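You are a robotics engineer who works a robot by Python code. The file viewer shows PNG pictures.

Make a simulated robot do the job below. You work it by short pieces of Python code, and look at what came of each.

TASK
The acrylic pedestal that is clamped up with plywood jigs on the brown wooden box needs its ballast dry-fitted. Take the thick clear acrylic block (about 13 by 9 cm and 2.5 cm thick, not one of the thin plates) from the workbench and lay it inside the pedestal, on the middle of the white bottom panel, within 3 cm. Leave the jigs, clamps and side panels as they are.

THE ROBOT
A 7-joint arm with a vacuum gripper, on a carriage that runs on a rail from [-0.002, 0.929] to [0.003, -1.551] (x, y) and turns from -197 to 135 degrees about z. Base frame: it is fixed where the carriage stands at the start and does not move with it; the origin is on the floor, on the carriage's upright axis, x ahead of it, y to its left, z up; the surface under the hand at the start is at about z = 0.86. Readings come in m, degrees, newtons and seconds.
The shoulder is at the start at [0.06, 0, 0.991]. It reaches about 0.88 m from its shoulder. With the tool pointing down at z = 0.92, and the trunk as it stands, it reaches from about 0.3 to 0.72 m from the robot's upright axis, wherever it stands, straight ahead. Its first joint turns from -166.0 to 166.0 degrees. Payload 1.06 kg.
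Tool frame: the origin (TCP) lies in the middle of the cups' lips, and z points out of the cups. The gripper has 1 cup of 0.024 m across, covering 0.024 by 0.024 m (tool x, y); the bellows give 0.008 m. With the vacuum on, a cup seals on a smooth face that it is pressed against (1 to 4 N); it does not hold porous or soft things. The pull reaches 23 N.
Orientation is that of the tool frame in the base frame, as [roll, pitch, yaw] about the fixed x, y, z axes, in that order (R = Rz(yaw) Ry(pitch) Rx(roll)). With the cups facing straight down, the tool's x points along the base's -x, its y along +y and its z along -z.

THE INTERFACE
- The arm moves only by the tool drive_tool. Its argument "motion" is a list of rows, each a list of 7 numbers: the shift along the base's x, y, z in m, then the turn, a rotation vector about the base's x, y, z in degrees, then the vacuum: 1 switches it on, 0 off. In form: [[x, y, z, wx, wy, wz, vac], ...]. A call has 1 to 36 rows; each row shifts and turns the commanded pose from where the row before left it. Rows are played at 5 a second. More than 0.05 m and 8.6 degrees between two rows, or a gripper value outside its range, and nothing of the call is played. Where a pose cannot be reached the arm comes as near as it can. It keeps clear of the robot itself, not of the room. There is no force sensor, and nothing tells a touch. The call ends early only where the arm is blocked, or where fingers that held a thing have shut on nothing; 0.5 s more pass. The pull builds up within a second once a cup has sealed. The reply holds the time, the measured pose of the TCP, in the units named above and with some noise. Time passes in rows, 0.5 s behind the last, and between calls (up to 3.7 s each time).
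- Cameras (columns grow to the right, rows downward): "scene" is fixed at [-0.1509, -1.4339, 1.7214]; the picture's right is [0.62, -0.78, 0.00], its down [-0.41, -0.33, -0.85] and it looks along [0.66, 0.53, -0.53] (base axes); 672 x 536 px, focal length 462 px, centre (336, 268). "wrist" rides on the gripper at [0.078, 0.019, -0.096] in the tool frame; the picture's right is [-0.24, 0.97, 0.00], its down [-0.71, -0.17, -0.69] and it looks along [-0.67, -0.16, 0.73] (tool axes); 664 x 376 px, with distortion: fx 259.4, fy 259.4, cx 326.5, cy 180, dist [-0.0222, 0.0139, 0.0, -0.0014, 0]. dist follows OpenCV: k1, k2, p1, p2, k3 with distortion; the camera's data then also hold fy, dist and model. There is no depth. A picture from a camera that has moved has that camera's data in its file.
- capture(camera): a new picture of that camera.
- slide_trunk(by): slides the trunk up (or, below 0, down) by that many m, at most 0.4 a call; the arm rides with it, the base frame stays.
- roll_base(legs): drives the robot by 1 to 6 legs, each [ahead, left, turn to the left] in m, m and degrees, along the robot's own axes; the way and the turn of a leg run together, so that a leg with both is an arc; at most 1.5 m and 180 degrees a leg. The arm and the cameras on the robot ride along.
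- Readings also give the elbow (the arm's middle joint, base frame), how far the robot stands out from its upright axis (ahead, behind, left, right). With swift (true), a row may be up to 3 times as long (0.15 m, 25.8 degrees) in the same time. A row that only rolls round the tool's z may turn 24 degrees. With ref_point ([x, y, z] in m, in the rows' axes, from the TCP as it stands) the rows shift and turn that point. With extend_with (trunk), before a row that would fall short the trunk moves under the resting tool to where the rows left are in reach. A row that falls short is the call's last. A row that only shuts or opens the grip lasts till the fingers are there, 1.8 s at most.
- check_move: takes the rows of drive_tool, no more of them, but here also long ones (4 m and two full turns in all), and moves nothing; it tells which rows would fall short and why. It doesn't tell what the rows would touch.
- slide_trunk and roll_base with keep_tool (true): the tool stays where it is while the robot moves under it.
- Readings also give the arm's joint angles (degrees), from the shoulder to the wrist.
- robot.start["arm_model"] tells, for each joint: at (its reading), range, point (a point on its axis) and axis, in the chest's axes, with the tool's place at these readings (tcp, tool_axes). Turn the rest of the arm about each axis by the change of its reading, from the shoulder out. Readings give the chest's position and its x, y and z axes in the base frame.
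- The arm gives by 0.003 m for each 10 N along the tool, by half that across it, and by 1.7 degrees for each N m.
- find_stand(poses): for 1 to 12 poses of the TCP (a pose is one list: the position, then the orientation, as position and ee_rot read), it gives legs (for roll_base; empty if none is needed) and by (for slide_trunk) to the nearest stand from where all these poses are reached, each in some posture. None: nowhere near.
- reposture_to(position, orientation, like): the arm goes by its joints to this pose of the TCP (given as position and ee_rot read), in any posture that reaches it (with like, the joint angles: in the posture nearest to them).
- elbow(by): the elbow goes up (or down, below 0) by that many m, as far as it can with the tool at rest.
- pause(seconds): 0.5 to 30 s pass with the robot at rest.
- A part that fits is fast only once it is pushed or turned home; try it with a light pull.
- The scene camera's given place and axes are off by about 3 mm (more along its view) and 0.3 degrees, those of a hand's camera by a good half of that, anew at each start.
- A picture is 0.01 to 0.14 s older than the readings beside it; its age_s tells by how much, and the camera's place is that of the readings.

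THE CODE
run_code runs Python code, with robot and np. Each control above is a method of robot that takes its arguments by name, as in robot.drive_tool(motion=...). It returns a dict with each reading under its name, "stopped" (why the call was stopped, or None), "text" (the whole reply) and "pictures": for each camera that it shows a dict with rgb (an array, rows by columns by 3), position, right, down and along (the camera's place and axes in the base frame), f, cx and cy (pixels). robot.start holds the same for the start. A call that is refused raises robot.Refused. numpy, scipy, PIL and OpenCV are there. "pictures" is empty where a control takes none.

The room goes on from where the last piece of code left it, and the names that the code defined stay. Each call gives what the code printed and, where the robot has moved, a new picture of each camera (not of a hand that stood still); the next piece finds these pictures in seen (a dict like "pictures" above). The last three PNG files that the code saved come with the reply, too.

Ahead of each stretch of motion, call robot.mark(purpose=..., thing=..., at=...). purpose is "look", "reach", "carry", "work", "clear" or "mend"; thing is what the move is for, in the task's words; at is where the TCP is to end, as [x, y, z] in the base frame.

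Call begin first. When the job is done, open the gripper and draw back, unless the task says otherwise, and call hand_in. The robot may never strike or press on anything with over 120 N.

Request:
begin()

```text
The code runs in /workdir/runs/start0.
time_s: 0.0
position: [0.4552, -0.0324, 1.1647]
ee_rot: [-180.0, 0.0, -180.0]
joint angles: [32.6, 2.5, 29.2, 86.9, -1.2, 90.9, -3.5]
elbow: [0.1097, -0.0091, 1.3214]
trunk travel left (down, up): [-0.398, 0.192]
robot x, y, heading: [0.0032, -0.0024, 0.2]
stands out: [0.496, 0.223, 1.14, 1.761]
chest position: [0.0005, 0.001, 0.991]
chest axes: [[1.0, 0.0, 0.0], [0.0, 1.0, 0.0], [0.0, 0.0, 1.0]]
at 0 s; pictures: scene, wrist
```

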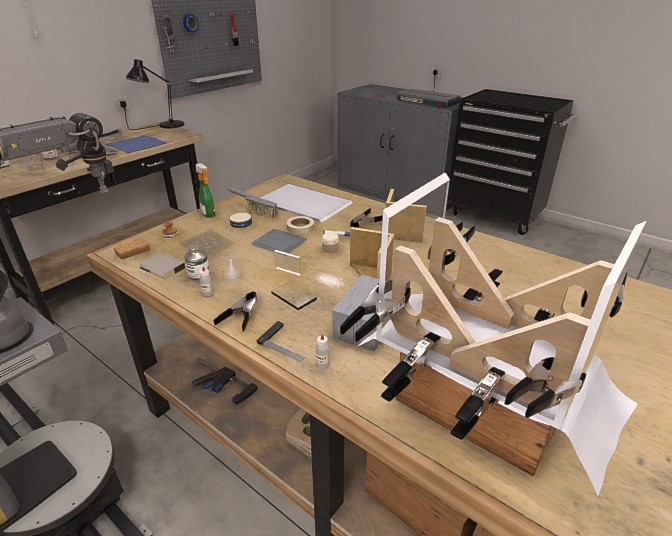

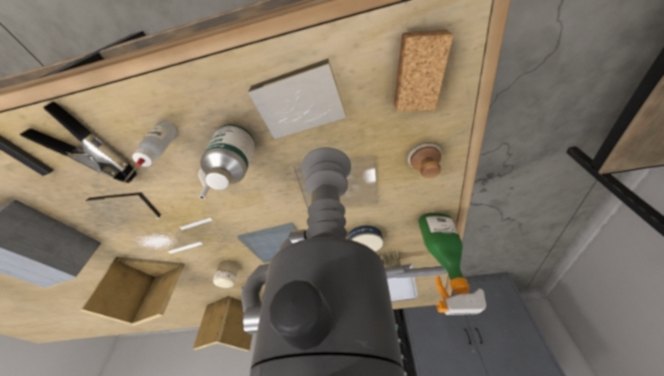

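```python
from PIL import Image
import cv2
print(robot.start.keys())
print(robot.start['text'])
print(robot.start['arm_model'])
P=robot.start['pictures']
for k,v in P.items():
    print(k,{a:b for a,b in v.items() if a!='rgb'})
def crop(img,box,s,name):
    im=Image.fromarray(img).crop(box); im=im.resize((im.width*s,im.height*s),Image.BICUBIC); im.save(name)
crop(P['scene']['rgb'],(100,170,400,380),4,'a.png')
crop(P['scene']['rgb'],(320,150,672,510),3,'b.png')
crop(P['wrist']['rgb'],(0,0,664,376),2,'c.png')
```

```text
dict_keys(['stopped', 'text', 'time_s', 'position', 'ee_rot', 'joint angles', 'elbow', 'trunk travel left (down, up)', 'robot x, y, heading', 'stands out', 'chest position', 'chest axes', 'pictures', 'arm_model'])
time_s: 0.0
position: [0.4552, -0.0324, 1.1647]
ee_rot: [-180.0, 0.0, -180.0]
joint angles: [32.6, 2.5, 29.2, 86.9, -1.2, 90.9, -3.5]
elbow: [0.1097, -0.0091, 1.3214]
trunk travel left (down, up): [-0.398, 0.192]
robot x, y, heading: [0.0032, -0.0024, 0.2]
stands out: [0.496, 0.223, 1.14, 1.761]
chest position: [0.0005, 0.001, 0.991]
chest axes: [[1.0, 0.0, 0.0], [0.0, 1.0, 0.0], [0.0, 0.0, 1.0]]
{'at': [32.63, 2.5, 29.17, 86.89, -1.23, 90.93, -3.51], 'range': [[-164.0, 164.0], [-84.0, 118.0], [-147.0, 147.0], [2.0, 147.0], [-164.0, 164.0], [-115.0, 115.0], [-172.0, 172.0]], 'point': [[0.06, 0.0, -0.1637], [0.06, 0.0, 0.0], [0.0636, -0.0023, 0.0993], [0.109, -0.01, 0.3296], [0.2194, -0.0175, 0.3684], [0.4554, -0.032, 0.3723], [0.4554, -0.032, 0.3023]], 'axis': [[0.0, 0.0, -1.0], [0.5393, 0.8421, 0.0], [0.0367, -0.0235, 0.9991], [0.0608, 0.9979, 0.0212], [0.998, -0.0611, 0.0163], [0.0612, 0.9981, -0.0002], [0.0, -0.0002, -1.0]], 'slides': [False, False, False, False, False, False, False], 'tcp': [0.4553, -0.032, 0.1743], 'tool_axes': [[-1.0, 0.0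, 0.0], [0.0, 1.0, -0.0002], [0.0, -0.0002, -1.0]]}
scene {'position': array([-0.1509, -1.4339,  1.7214]), 'right': array([ 0.6232, -0.7821,  0.    ]), 'down': array([-0.4131, -0.3291, -0.8491]), 'along': array([ 0.6641,  0.5292, -0.5282]), 'f': 462.5, 'cx': 336.0, 'cy': 268.0, 'age_s': 0.037}
wrist {'position': array([ 0.3778, -0.0133,  1.26  ]), 'right': array([2.356e-01, 9.718e-01, 4.000e-04]), 'down': array([ 0.7073, -0.1718,  0.6856]), 'along': array([ 0.6665, -0.1612, -0.7279]), 'f': 259.4, 'cx': 326.5, 'cy': 180.0, 'fy': 259.4, 'dist': array([-0.0222,  0.0139,  0.    , -0.0014,  0.    ]), 'model': 'radial', 'age_s': 0.023}
at 0 s; pictures: a.png, b.png, c.png
```

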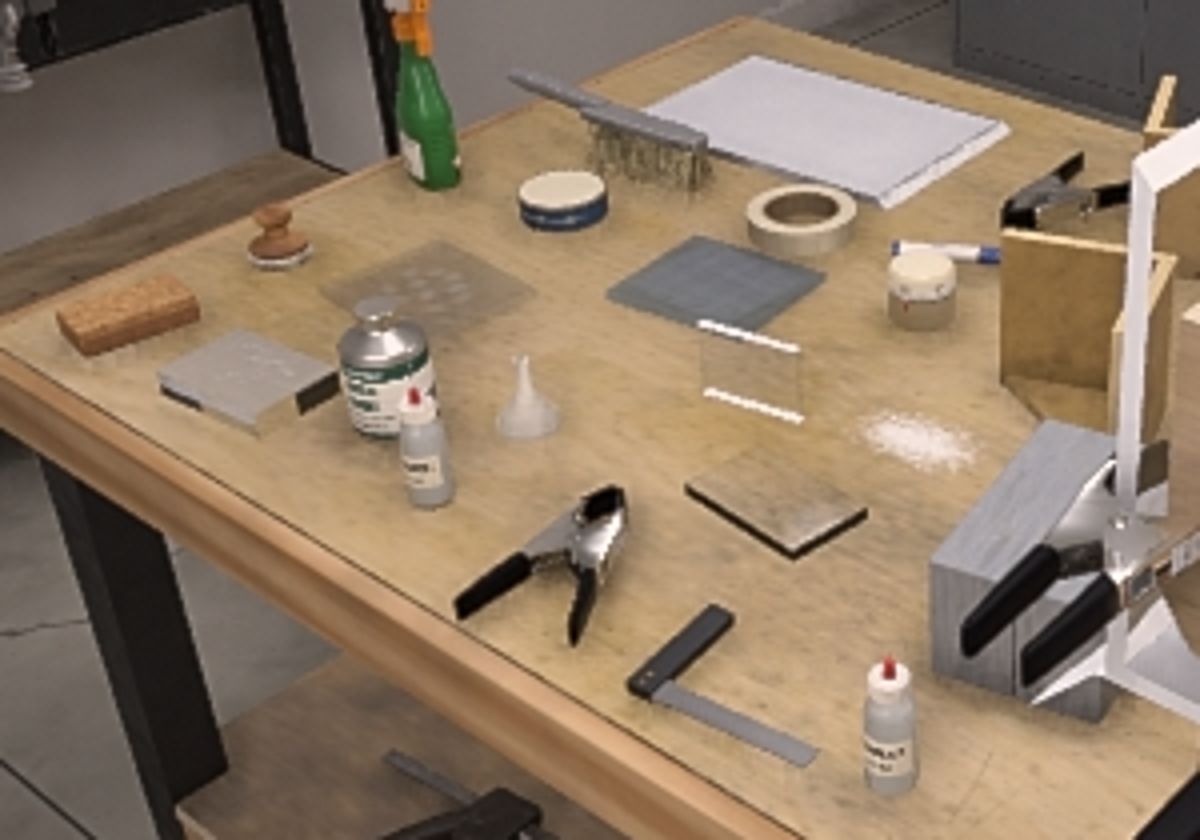

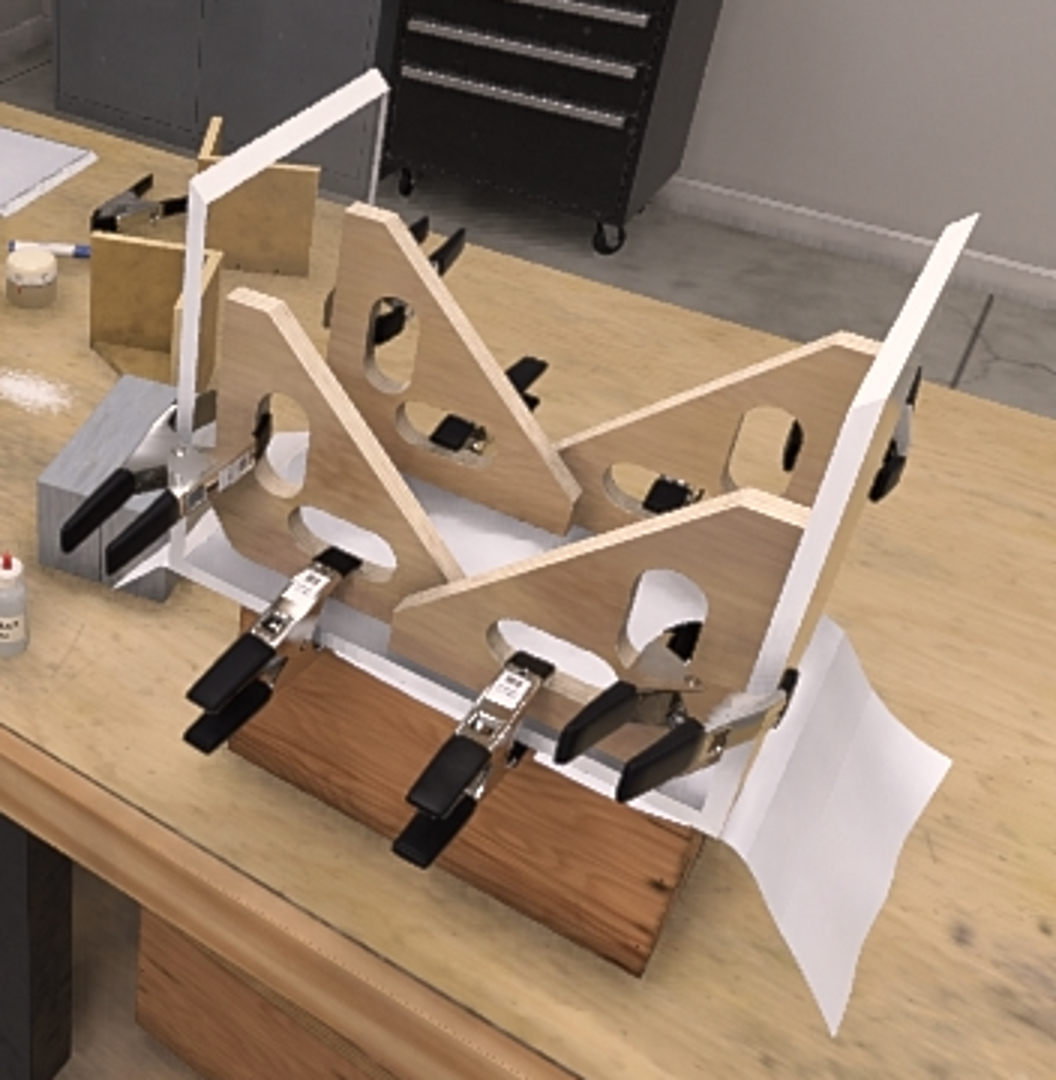

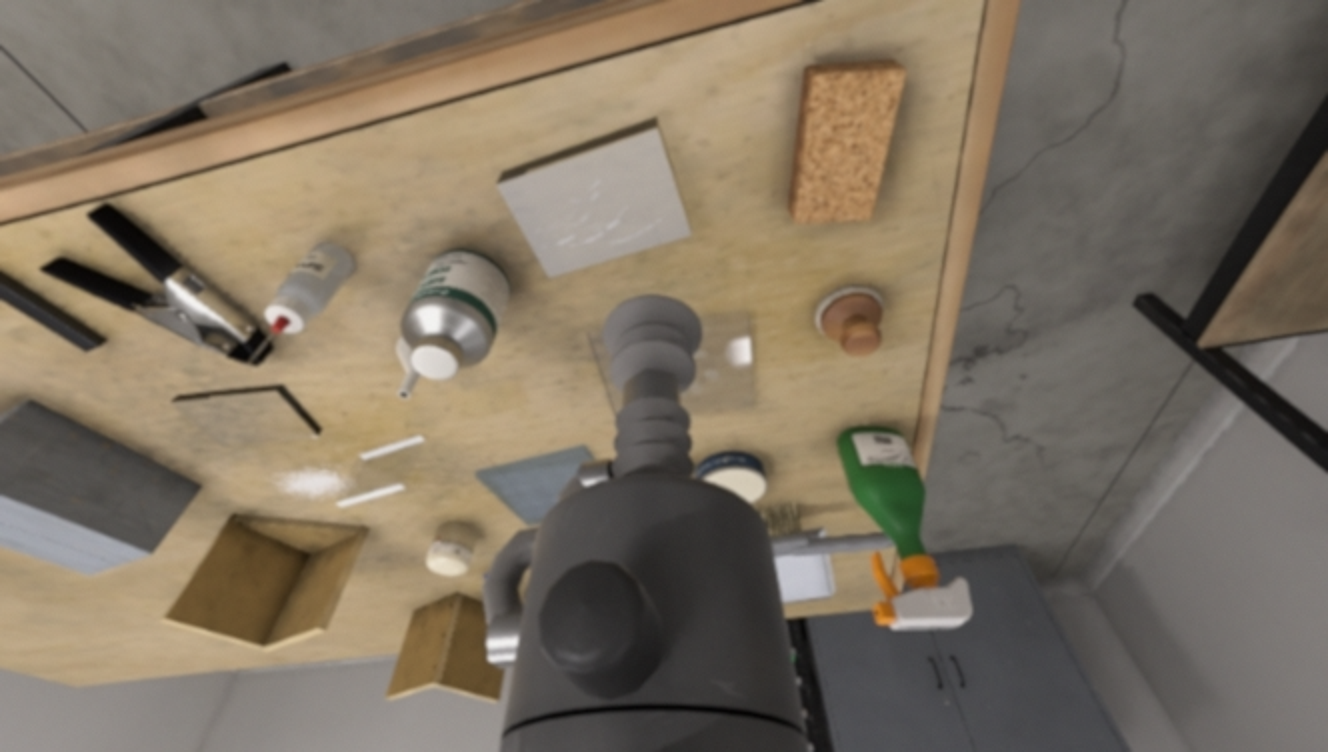

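```python
S=P['scene'];W=P['wrist']
def avg(cam,n=6):
    L=[robot.capture(camera=cam)['pictures'][cam] for i in range(n)]
    d=dict(L[-1]); d['rgb']=np.mean([l['rgb'].astype(float) for l in L],0).round().astype(np.uint8)
    for k in ('position','right','down','along'): d[k]=np.mean([l[k] for l in L],0)
    return d
S=avg('scene');W=avg('wrist')
def ray(c,u,v):
    if 'dist' in c:
        K=np.array([[c['f'],0,c['cx']],[0,c['fy'],c['cy']],[0,0,1]])
        x,y=cv2.undistortPoints(np.array([[[u,v]]],float),K,np.array(c['dist']))[0,0]
    else: x,y=(u-c['cx'])/c['f'],(v-c['cy'])/c['f']
    d=c['along']+x*c['right']+y*c['down']; return d/np.linalg.norm(d)
def onz(c,u,v,z):
    d=ray(c,u,v); return c['position']+d*(z-c['position'][2])/d[2]
def proj(c,p):
    q=np.array(p,float)-c['position']; q=np.array([q@c['right'],q@c['down'],q@c['along']])
    if 'dist' in c:
        K=np.array([[c['f'],0,c['cx']],[0,c['fy'],c['cy']],[0,0,1]])
        return cv2.projectPoints(q[None],np.zeros(3),np.zeros(3),K,np.array(c['dist']))[0][0,0]
    return np.array([c['cx']+c['f']*q[0]/q[2],c['cy']+c['f']*q[1]/q[2]])
def tri(*obs):
    A=np.zeros((3,3));b=np.zeros(3)
    for c,u,v in obs:
        d=ray(c,u,v);M=np.eye(3)-np.outer(d,d);A+=M;b+=M@c['position']
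    p=np.linalg.solve(A,b)
    return p,[np.round(proj(c,p)-[u,v],1) for c,u,v in obs]
crop(S['rgb'],(130,240,200,290),14,'a.png')
crop(W['rgb'],(235,45,365,150),8,'b.png')
crop(S['rgb'],(260,240,330,320),12,'c.png')
```

```text
at 0 s; pictures: a.png, b.png, c.png
```

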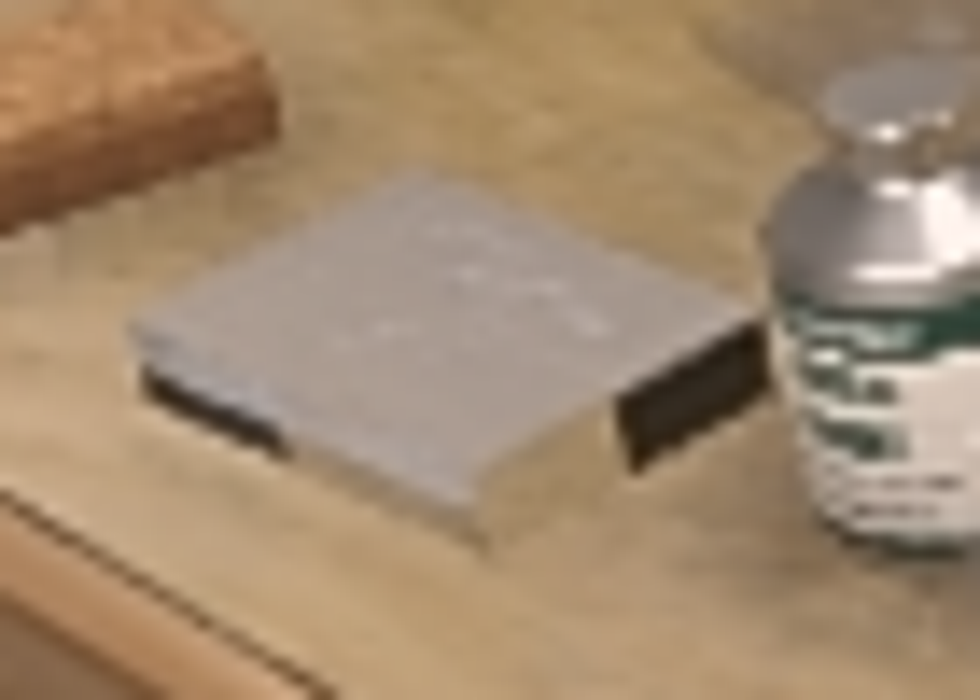

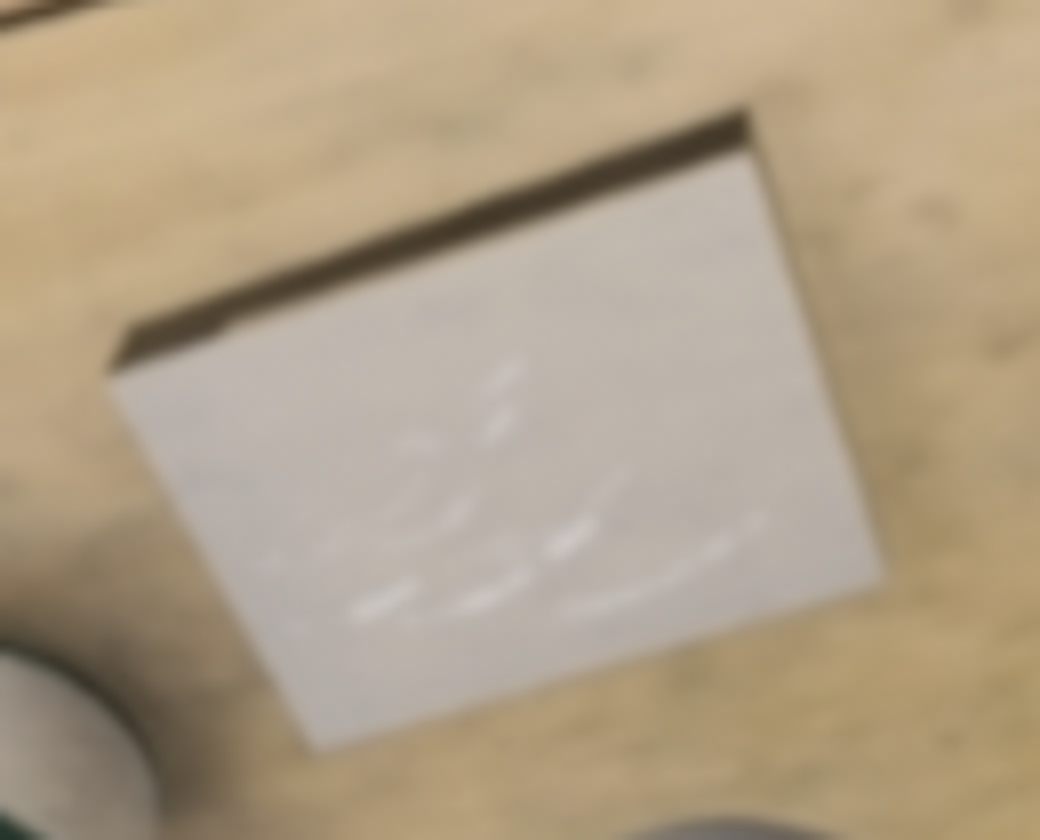

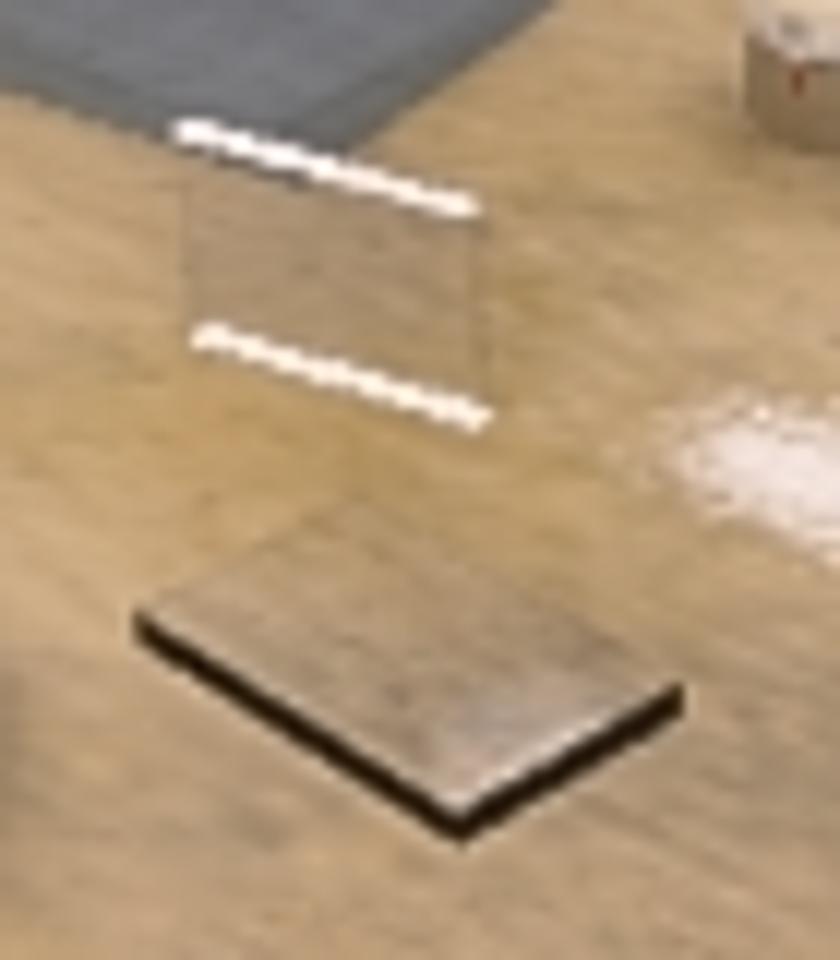

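```python
sc=lambda x,y:(130+x/14,240+y/14)
wc=lambda x,y:(235+x/8,45+y/8)
pairs=[((128,328),(752,150)),((425,168),(886,577)),((765,315),(320,754)),((478,478),(106,378))]
C=[]
for s,w in pairs:
    p,e=tri((S,*sc(*s)),(W,*wc(*w)));C.append(p);print(p.round(4),e, onz(W,*wc(*w),0.885).round(4),onz(S,*sc(*s),0.885).round(4))
C=np.array(C);print(C.mean(0),[np.linalg.norm(C[i]-C[(i+1)%4]) for i in range(4)])
print('bottom',tri((S,*sc(143,395)),(W,*wc(748,105))),tri((S,*sc(485,550)),(W,*wc(130,325))))
# other plate
s2=lambda x,y:(260+x/12,240+y/12)
for s,w in [((135,610),(318/2,434/2)),((458,815),(281/2,389/2)),((683,683),(175/2,401/2))]:
    print(tri((S,*s2(*s)),(W,*w)))
print('powder',tri((S,100+918/4,170+440/4),(W,312/2,483/2)))
b=lambda x,y:(320+x/3,150+y/3)
for q in [(230,748),(642,975)]: print(onz(S,*b(*q),0.86))
crop(S['rgb'],(345,290,485,410),8,'a.png')
crop(S['rgb'],(470,330,610,480),7,'b.png')
crop(S['rgb'],(410,240,560,370),8,'c.png')
```

```text
[ 0.5016 -0.0394  0.8843] [array([ 0.8, -0.5]), array([ 0. , -2.4])] [ 0.5047 -0.0402  0.885 ] [ 0.4974 -0.0415  0.885 ]
[ 0.5895 -0.0327  0.8875] [array([ 0.3, -0.3]), array([-0. , -0.9])] [ 0.5926 -0.0331  0.885 ] [ 0.5897 -0.0295  0.885 ]
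[ 0.6027 -0.1591  0.8855] [array([ 0.5, -0.5]), array([-0.1, -1.4])] [ 0.606  -0.1601  0.885 ] [ 0.5999 -0.1601  0.885 ]
[ 0.5144 -0.1676  0.8843] [array([ 0.5, -0.4]), array([-0.1, -1.5])] [ 0.5165 -0.1681  0.885 ] [ 0.5112 -0.1696  0.885 ]
[ 0.55206934 -0.09969212  0.88541303] [np.float64(0.08812854748118337), np.float64(0.12709081321438642), np.float64(0.08873143670260089), np.float64(0.12886858360493952)]
bottom (array([ 0.50057898, -0.03971534,  0.86506781]), [array([ 0.7, -0.5]), array([ 0.1, -2.1])]) (array([ 0.51277113, -0.16660576,  0.86419136]), [array([ 0.6, -0.5]), array([-0.1, -1.6])])
(array([ 0.71519169, -0.48759826,  0.87429582]), [array([ 3.9, -7.6]), array([ -1.8, -12.3])])
(array([ 0.72490214, -0.57855857,  0.81136843]), [array([ 0.2, -0.4]), array([-0. , -0.6])])
(array([ 0.70115034, -0.66115831,  0.87447341]), [array([-4.8,  7.8]), array([ 1.1, 12. ])])
powder (array([ 0.85418182, -0.6050916 ,  0.86382569]), [array([ 0. , -0.1]), array([ 0. , -0.1])])
[ 0.5528761  -1.06086273  0.86      ]
[ 0.55664163 -1.38924546  0.86      ]
at 0 s; pictures: a.png, b.png, c.png
```

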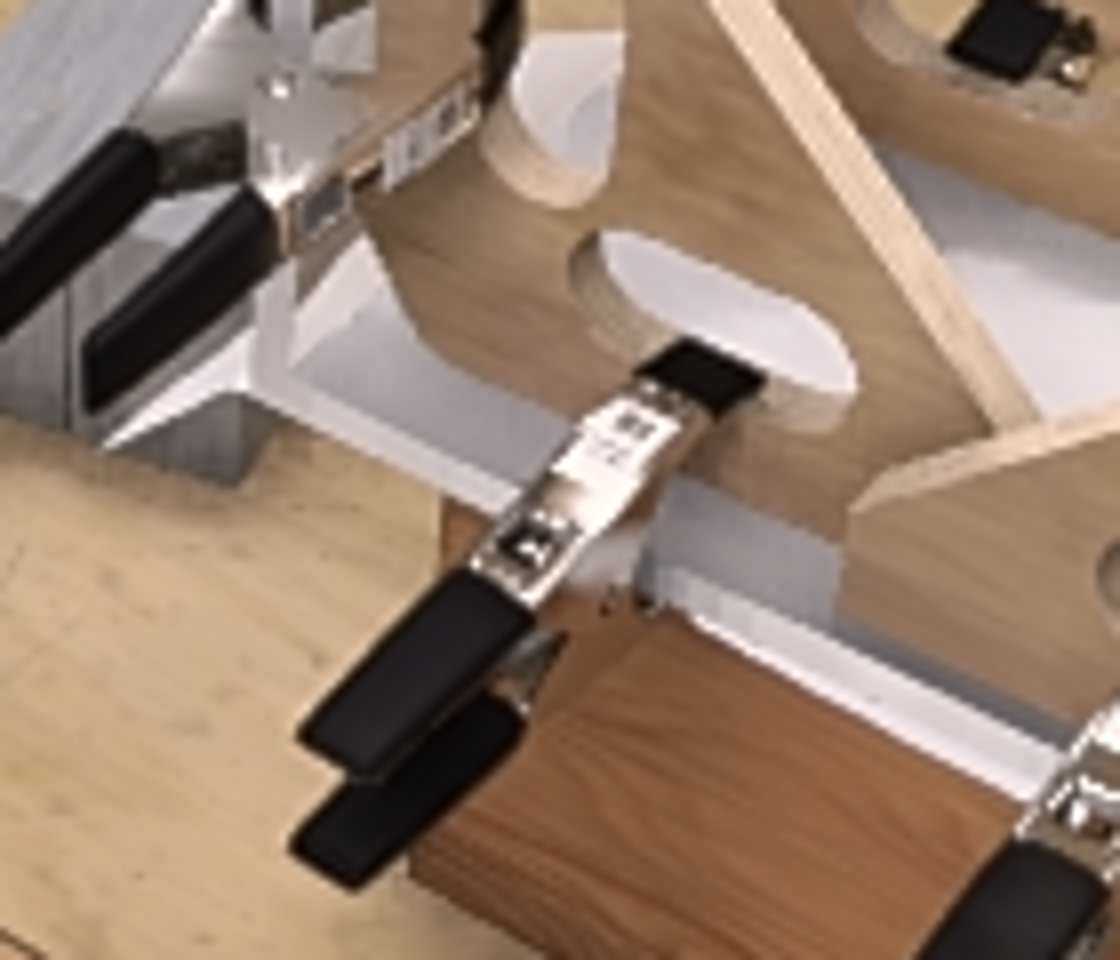

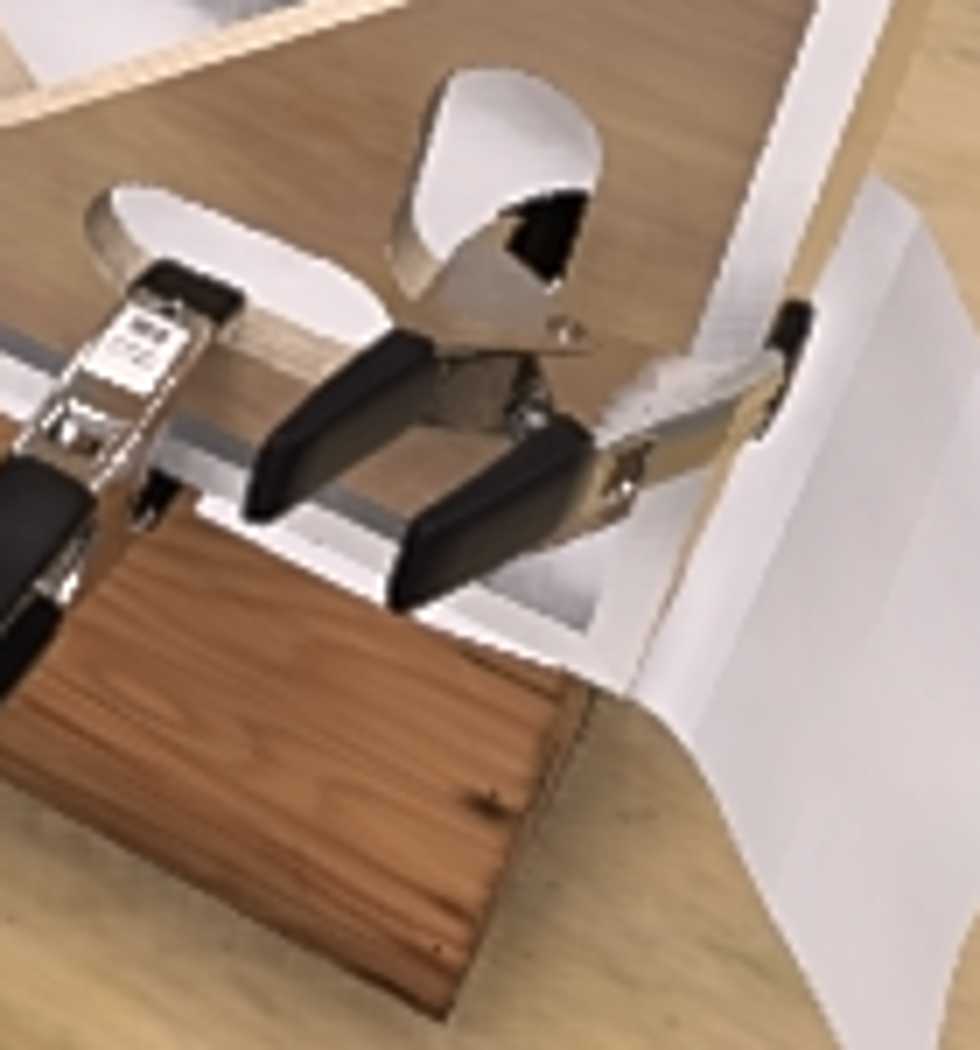

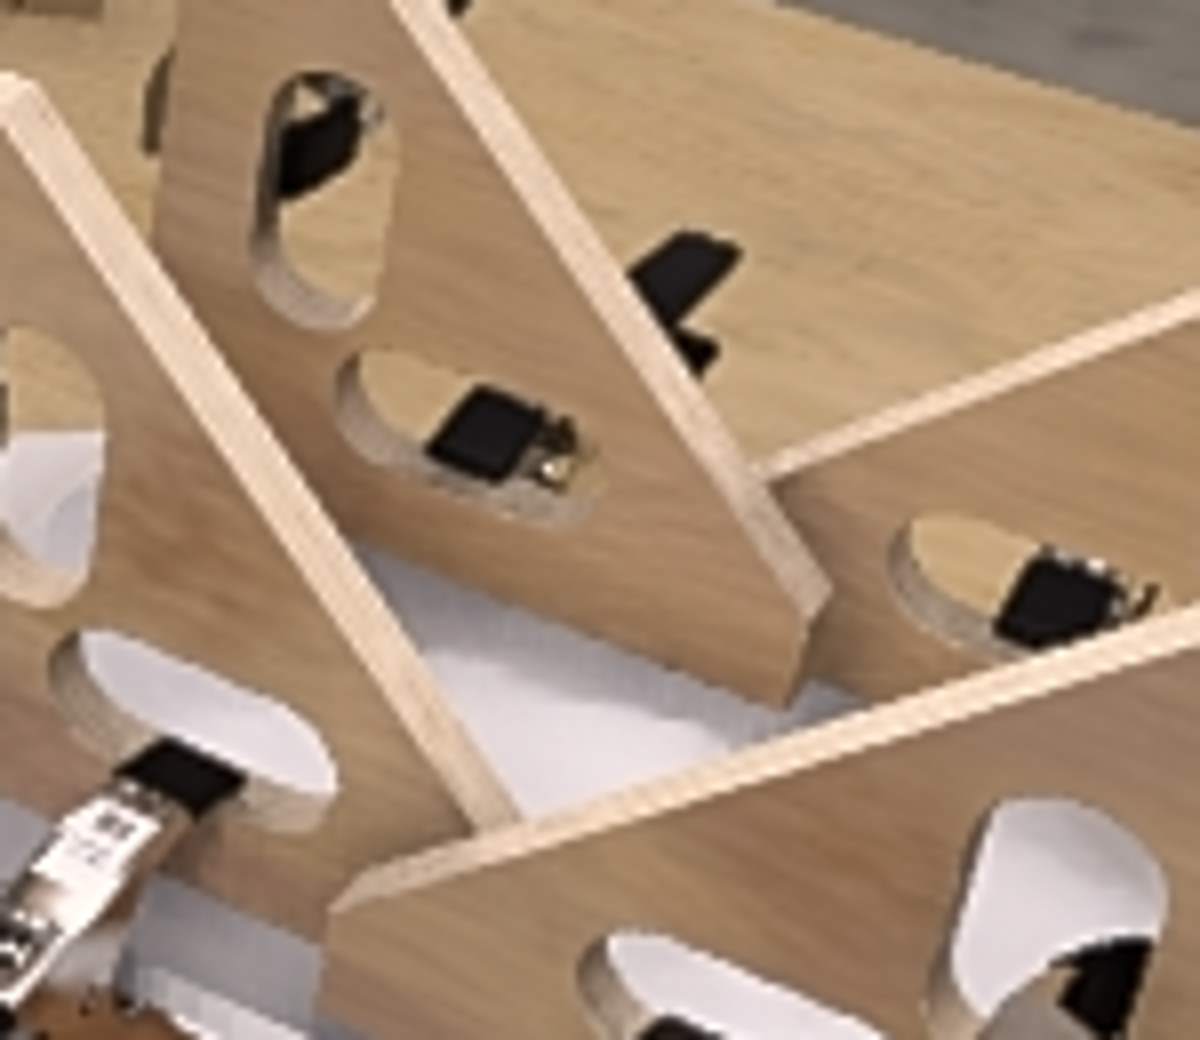

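```python
crop(S['rgb'],(370,160,480,270),9,'a.png')
crop(S['rgb'],(550,210,660,340),8,'b.png')
crop(S['rgb'],(0,90,160,220),6,'c.png')
for z in (0.96,0.98,1.0,1.02):
    a=onz(S,375.6,339,z);bb=onz(S,560.3,429.6,z);print(z,a.round(3),bb.round(3),((a+bb)/2).round(3),np.linalg.norm(a-bb))
print(onz(S,345+410/8,290+877/8,0.86),onz(S,470+445/7,330+1022/7,0.86))
```

```text
0.96 [ 0.605 -0.958  0.96 ] [ 0.608 -1.402  0.96 ] [ 0.607 -1.18   0.96 ] 0.4437960837997304
0.98 [ 0.585 -0.97   0.98 ] [ 0.588 -1.403  0.98 ] [ 0.587 -1.186  0.98 ] 0.43213871359222494
1.0 [ 0.566 -0.983  1.   ] [ 0.568 -1.403  1.   ] [ 0.567 -1.193  1.   ] 0.4204813433847198
1.02 [ 0.546 -0.995  1.02 ] [ 0.548 -1.404  1.02 ] [ 0.547 -1.2    1.02 ] 0.40882397317721425
[ 0.55146689 -1.06056603  0.86      ] [ 0.55382227 -1.38932309  0.86      ]
at 0 s; pictures: a.png, b.png, c.png
```

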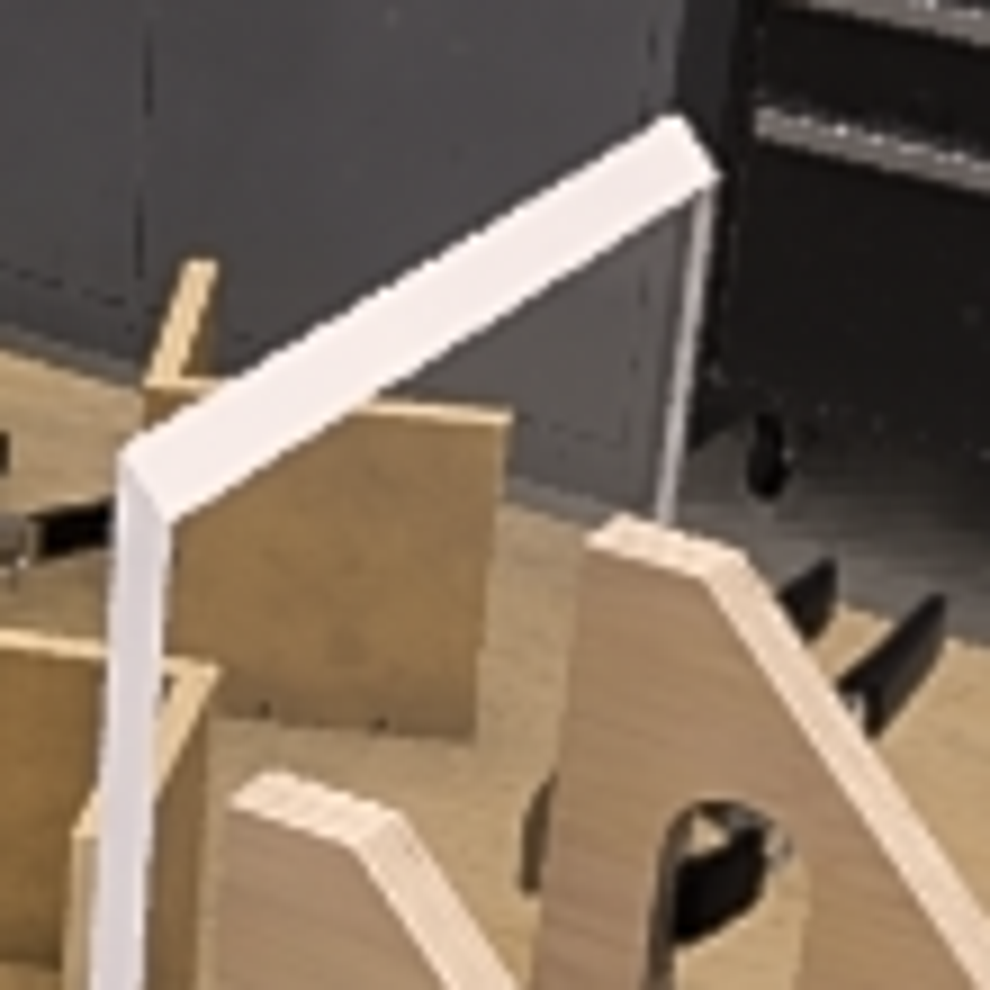

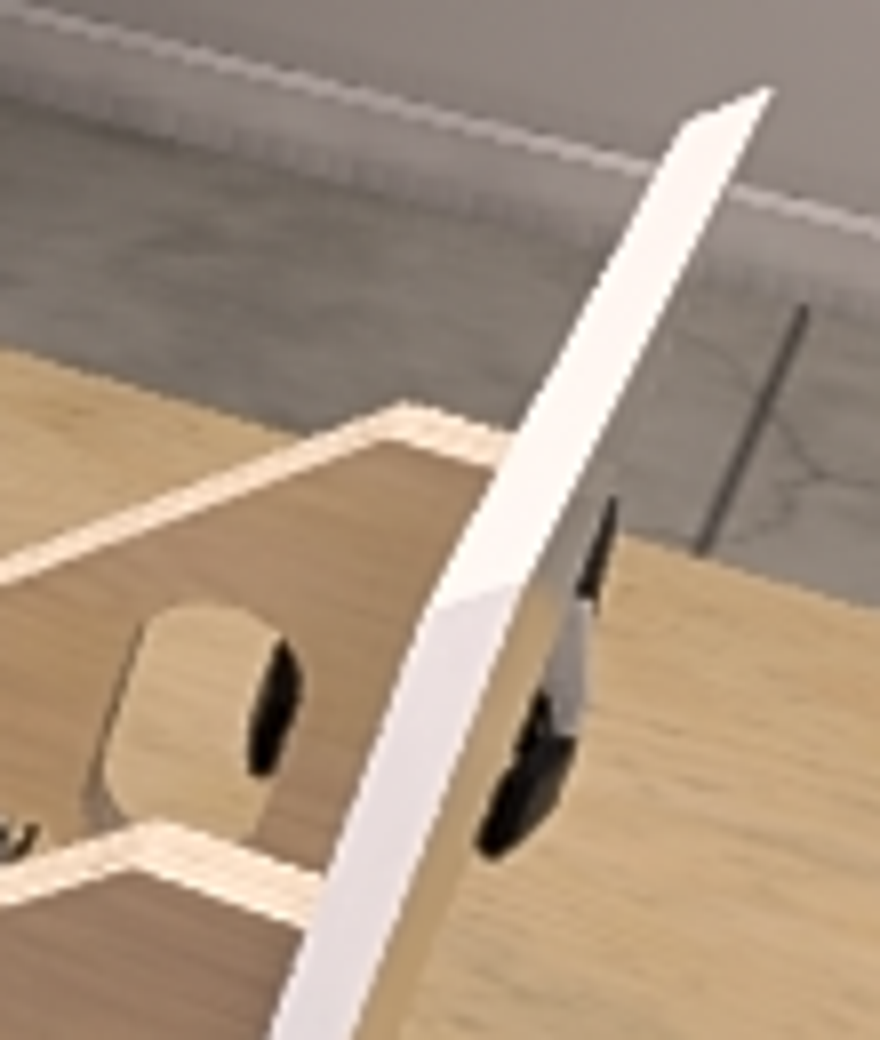

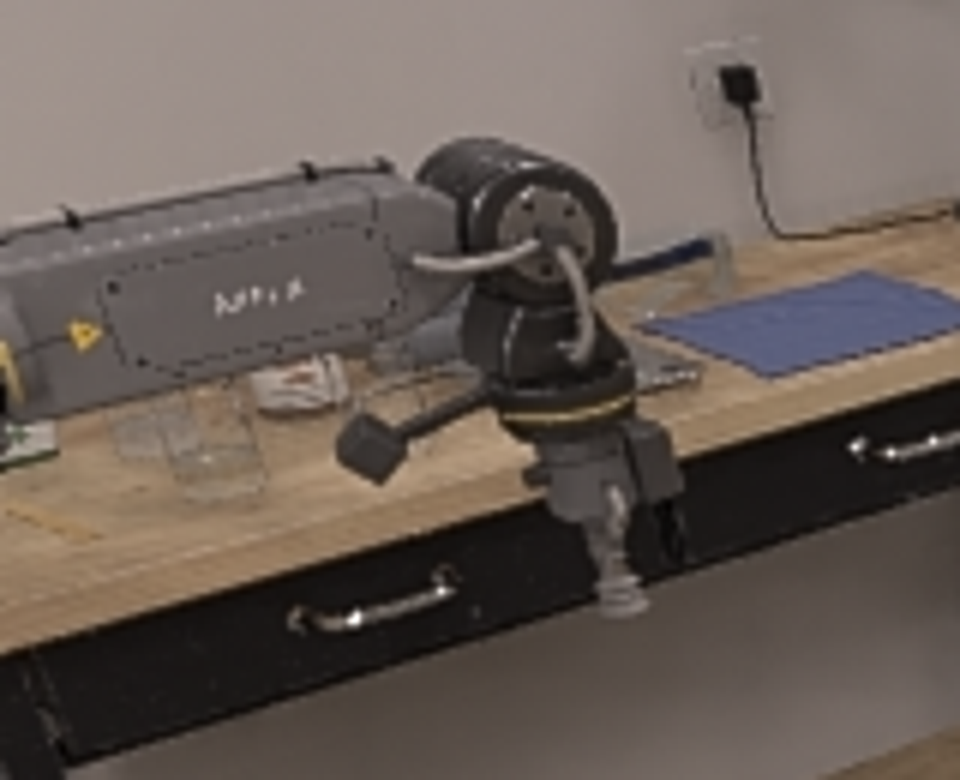

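```python
from scipy.optimize import least_squares
from scipy.spatial.transform import Rotation as Rot
obsS={'bnl':(375.6,339),'bnr':(560.3,429.6),
'tnl':(370+120/9,160+457/9),'tfl':(370+677/9,160+112/9),
'tnr':(550+528/8,210+582/8),'tfr':(550+775/8,210+85/8)}
def model(x,z0):
    cx,cy,yaw,L,Wd,H=x
    R=Rot.from_euler('z',yaw).as_matrix()
    o={}
    for k in ['bnl','bnr','bfl','bfr','tnl','tfl','tnr','tfr']:
        o[k]=np.array([cx,cy,z0])+R@np.array([(-.5 if k[1]=='n' else .5)*Wd,(.5 if k[2]=='l' else -.5)*L,H if k[0]=='t' else 0])
    return o
def onplane(c,u,v,p0,n):
    d=ray(c,u,v);n=np.array(n,float);return c['position']+d*((np.array(p0)-c['position'])@n)/(d@n)
for z0 in (1.0,1.02,1.04,1.06,1.08):
    r=least_squares(lambda x:np.concatenate([proj(S,model(x,z0)[k])-v for k,v in obsS.items()]),[.65,-1.2,0,.4,.22,.3])
    print(z0,r.x.round(4),np.abs(r.fun).max().round(2))
    zt=z0+0.012
    print('  near-left jig foot',onz(S,345+440/8,290+357/8,zt).round(3),onz(S,345+838/8,290+545/8,zt).round(3),' near-right',onz(S,345+832/8,290+620/8,zt).round(3))
    print('  far-left jig foot',onz(S,410+360/8,240+545/8,zt).round(3),onz(S,410+785/8,240+710/8,zt).round(3),' far-right',onz(S,410+840/8,240+690/8,zt).round(3))
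```

```text
1.0 [ 0.7018 -1.192   0.0074  0.4198  0.2704  0.3331] 0.42
  near-left jig foot [ 0.602 -1.027  1.012] [ 0.603 -1.155  1.012]  near-right [ 0.575 -1.167  1.012]
  far-left jig foot [ 0.779 -1.081  1.012] [ 0.783 -1.218  1.012]  far-right [ 0.802 -1.227  1.012]
1.02 [ 0.6782 -1.1987  0.0074  0.4082  0.2629  0.3238] 0.42
  near-left jig foot [ 0.581 -1.038  1.032] [ 0.581 -1.163  1.032]  near-right [ 0.555 -1.175  1.032]
  far-left jig foot [ 0.752 -1.091  1.032] [ 0.756 -1.224  1.032]  far-right [ 0.775 -1.233  1.032]
1.04 [ 0.6545 -1.2054  0.0074  0.3965  0.2554  0.3146] 0.42
  near-left jig foot [ 0.56  -1.049  1.052] [ 0.56  -1.171  1.052]  near-right [ 0.534 -1.182  1.052]
  far-left jig foot [ 0.726 -1.101  1.052] [ 0.73  -1.23   1.052]  far-right [ 0.748 -1.239  1.052]
1.06 [ 0.6309 -1.2121  0.0074  0.3849  0.2479  0.3054] 0.42
  near-left jig foot [ 0.539 -1.061  1.072] [ 0.539 -1.179  1.072]  near-right [ 0.514 -1.19   1.072]
  far-left jig foot [ 0.7   -1.111  1.072] [ 0.704 -1.236  1.072]  far-right [ 0.722 -1.245  1.072]
1.08 [ 0.6072 -1.2188  0.0074  0.3733  0.2404  0.2961] 0.42
  near-left jig foot [ 0.518 -1.072  1.092] [ 0.518 -1.186  1.092]  near-right [ 0.493 -1.197  1.092]
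  far-left jig foot [ 0.674 -1.121  1.092] [ 0.677 -1.242  1.092]  far-right [ 0.695 -1.251  1.092]
at 0 s; pictures: none, as the robot has not moved
```

```python
from scipy.interpolate import CubicSpline, PchipInterpolator
cur=np.array([0.4552,-0.0324,1.1647]); yaw=0.0
def bez(pts,t):
    pts=[np.array(p,float) for p in pts]
    while len(pts)>1: pts=[(1-t)*a+t*b for a,b in zip(pts[:-1],pts[1:])]
    return pts[0]
def ease(n,a=0.3):
    t=(np.arange(n)+.5)/n; v=np.minimum(1,np.minimum(t,1-t)/a); return np.r_[0,np.cumsum(v)/v.sum()]
def rows_for(pts,dyaw,n,vac):
    T=np.linspace(0,1,400);Q=np.array([bez(pts,t) for t in T]);s=np.r_[0,np.cumsum(np.linalg.norm(np.diff(Q,axis=0),axis=1))]
    e=ease(n);X=np.array([np.interp(e*s[-1],s,Q[:,i]) for i in range(3)]).T
    return [[*map(float,X[i+1]-X[i]),0,0,float(dyaw*(e[i+1]-e[i])),vac] for i in range(n)]
d=(C[2]+C[3]-C[0]-C[1]);byaw=np.degrees(np.arctan2(d[0],-d[1]));print(byaw)
tgt=np.array([0.553,-0.100,0.935])
rows=rows_for([cur,[0.553,-0.1,1.08],tgt],-71,13,0)
print(np.round(rows,3))
ck=robot.check_move(motion=rows);print(ck['text'])
```

```text
5.843126256074405
[[ 3.0e-03 -2.0e-03 -2.0e-03  0.0e+00  0.0e+00 -1.0e+00  0.0e+00]
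 [ 7.0e-03 -5.0e-03 -7.0e-03  0.0e+00  0.0e+00 -3.0e+00  0.0e+00]
 [ 1.2e-02 -8.0e-03 -1.2e-02  0.0e+00  0.0e+00 -5.0e+00  0.0e+00]
 [ 1.6e-02 -1.1e-02 -1.8e-02  0.0e+00  0.0e+00 -7.0e+00  0.0e+00]
 [ 1.6e-02 -1.1e-02 -2.3e-02  0.0e+00  0.0e+00 -7.8e+00  0.0e+00]
 [ 1.4e-02 -9.0e-03 -2.5e-02  0.0e+00  0.0e+00 -7.8e+00  0.0e+00]
 [ 1.1e-02 -8.0e-03 -2.6e-02  0.0e+00  0.0e+00 -7.8e+00  0.0e+00]
 [ 9.0e-03 -6.0e-03 -2.8e-02  0.0e+00  0.0e+00 -7.8e+00  0.0e+00]
 [ 6.0e-03 -4.0e-03 -2.9e-02  0.0e+00  0.0e+00 -7.8e+00  0.0e+00]
 [ 3.0e-03 -2.0e-03 -2.6e-02  0.0e+00  0.0e+00 -7.0e+00  0.0e+00]
 [ 1.0e-03 -1.0e-03 -1.9e-02  0.0e+00  0.0e+00 -5.0e+00  0.0e+00]
 [ 0.0e+00 -0.0e+00 -1.1e-02  0.0e+00  0.0e+00 -3.0e+00  0.0e+00]
 [ 0.0e+00 -0.0e+00 -4.0e-03  0.0e+00  0.0e+00 -1.0e+00  0.0e+00]]
every row is in reach
at 0 s; pictures: scene, wrist
```

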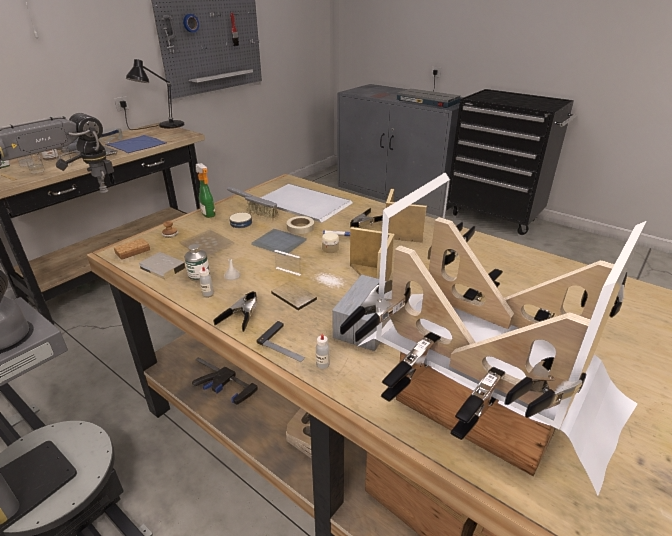

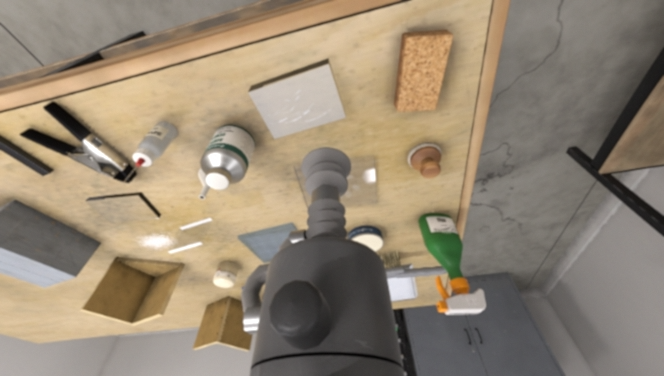

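```python
np.set_printoptions(suppress=True,precision=4)
robot.mark(purpose="reach",thing="thick clear acrylic block",at=[0.553,-0.100,0.881])
r=robot.drive_tool(motion=rows);print(r['text']);cur=tgt.copy();yaw=-71
W1=avg('wrist');S1=avg('scene')
im=cv2.resize(W1['rgb'],None,fx=2,fy=2,interpolation=cv2.INTER_CUBIC)
for p in list(C)+[C.mean(0)]:
    u=proj(W1,p)*2;cv2.circle(im,(int(u[0]),int(u[1])),4,(255,0,0),1)
Image.fromarray(im).save('a.png')
```

```text
time_s: 3.0
position: [0.5535, -0.0993, 0.9353]
ee_rot: [-179.9, 0.0, 108.8]
joint angles: [22.8, 27.3, 14.9, 92.6, -7.8, 61.1, 65.4]
elbow: [0.2308, -0.0638, 1.269]
joints allow a turn about the tool's z of: [120.0, -270.0]
trunk travel left (down, up): [-0.398, 0.192]
robot x, y, heading: [0.0032, -0.0024, 0.2]
stands out: [0.598, 0.223, 1.14, 1.761]
chest position: [0.0005, 0.0009, 0.991]
chest axes: [[1.0, 0.0, 0.0], [0.0, 1.0, 0.0001], [0.0, -0.0001, 1.0]]
at 3 s; pictures: scene, wrist, a.png
```

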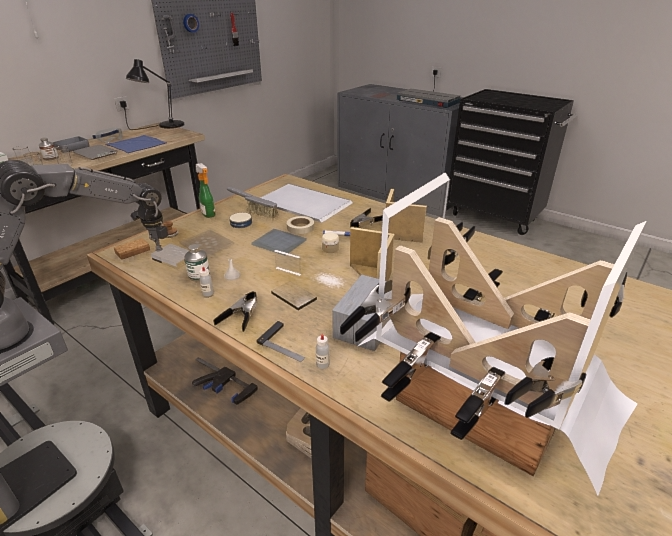

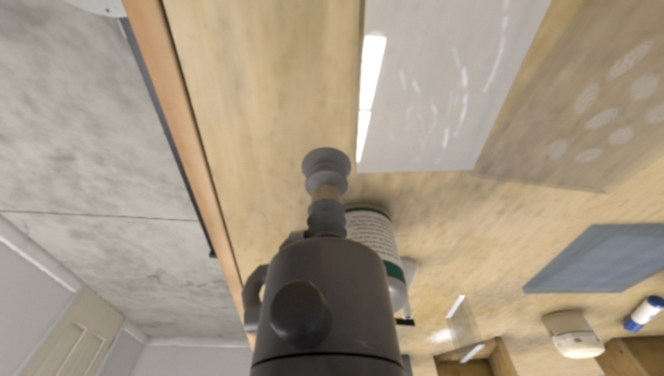

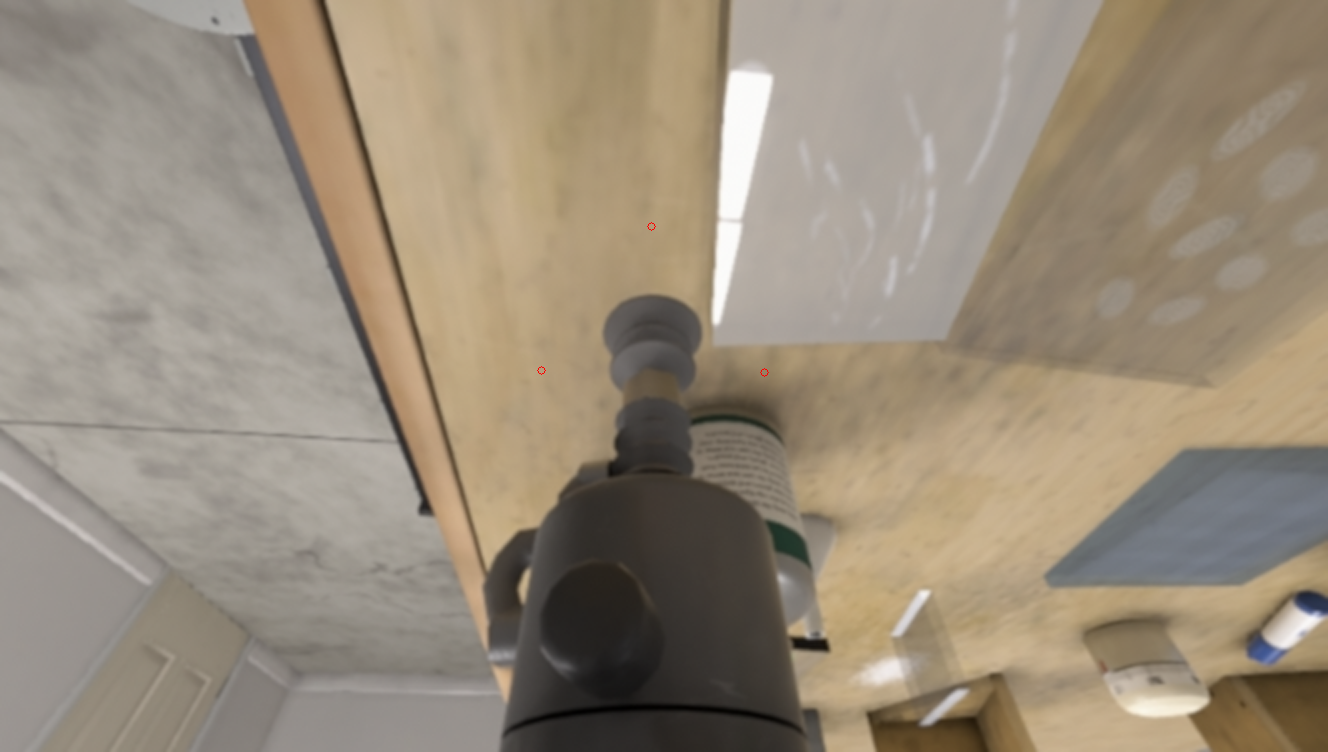

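```python
W1b=avg('wrist');S1b=avg('scene')
print(np.abs(W1b['rgb'].astype(int)-W1['rgb']).max())
for q in [(713,346),(947,340),(731,0),(1103,0)]: print(onz(W1,q[0]/2,q[1]/2,0.885))
crop(S1b['rgb'],(120,215,240,295),9,'a.png')
crop(W1b['rgb'],(330,0,664,220),4,'b.png')
df=np.abs(S1b['rgb'].astype(int)-S['rgb']).max(2);Image.fromarray(np.clip(df*5,0,255).astype(np.uint8)).resize((1344,1072)).save('c.png')
```

```text
5
[ 0.58   -0.1475  0.885 ]
[ 0.6675 -0.136   0.885 ]
[ 0.5655 -0.0389  0.885 ]
[ 0.6531 -0.0306  0.885 ]
at 3 s; pictures: a.png, b.png, c.png
```

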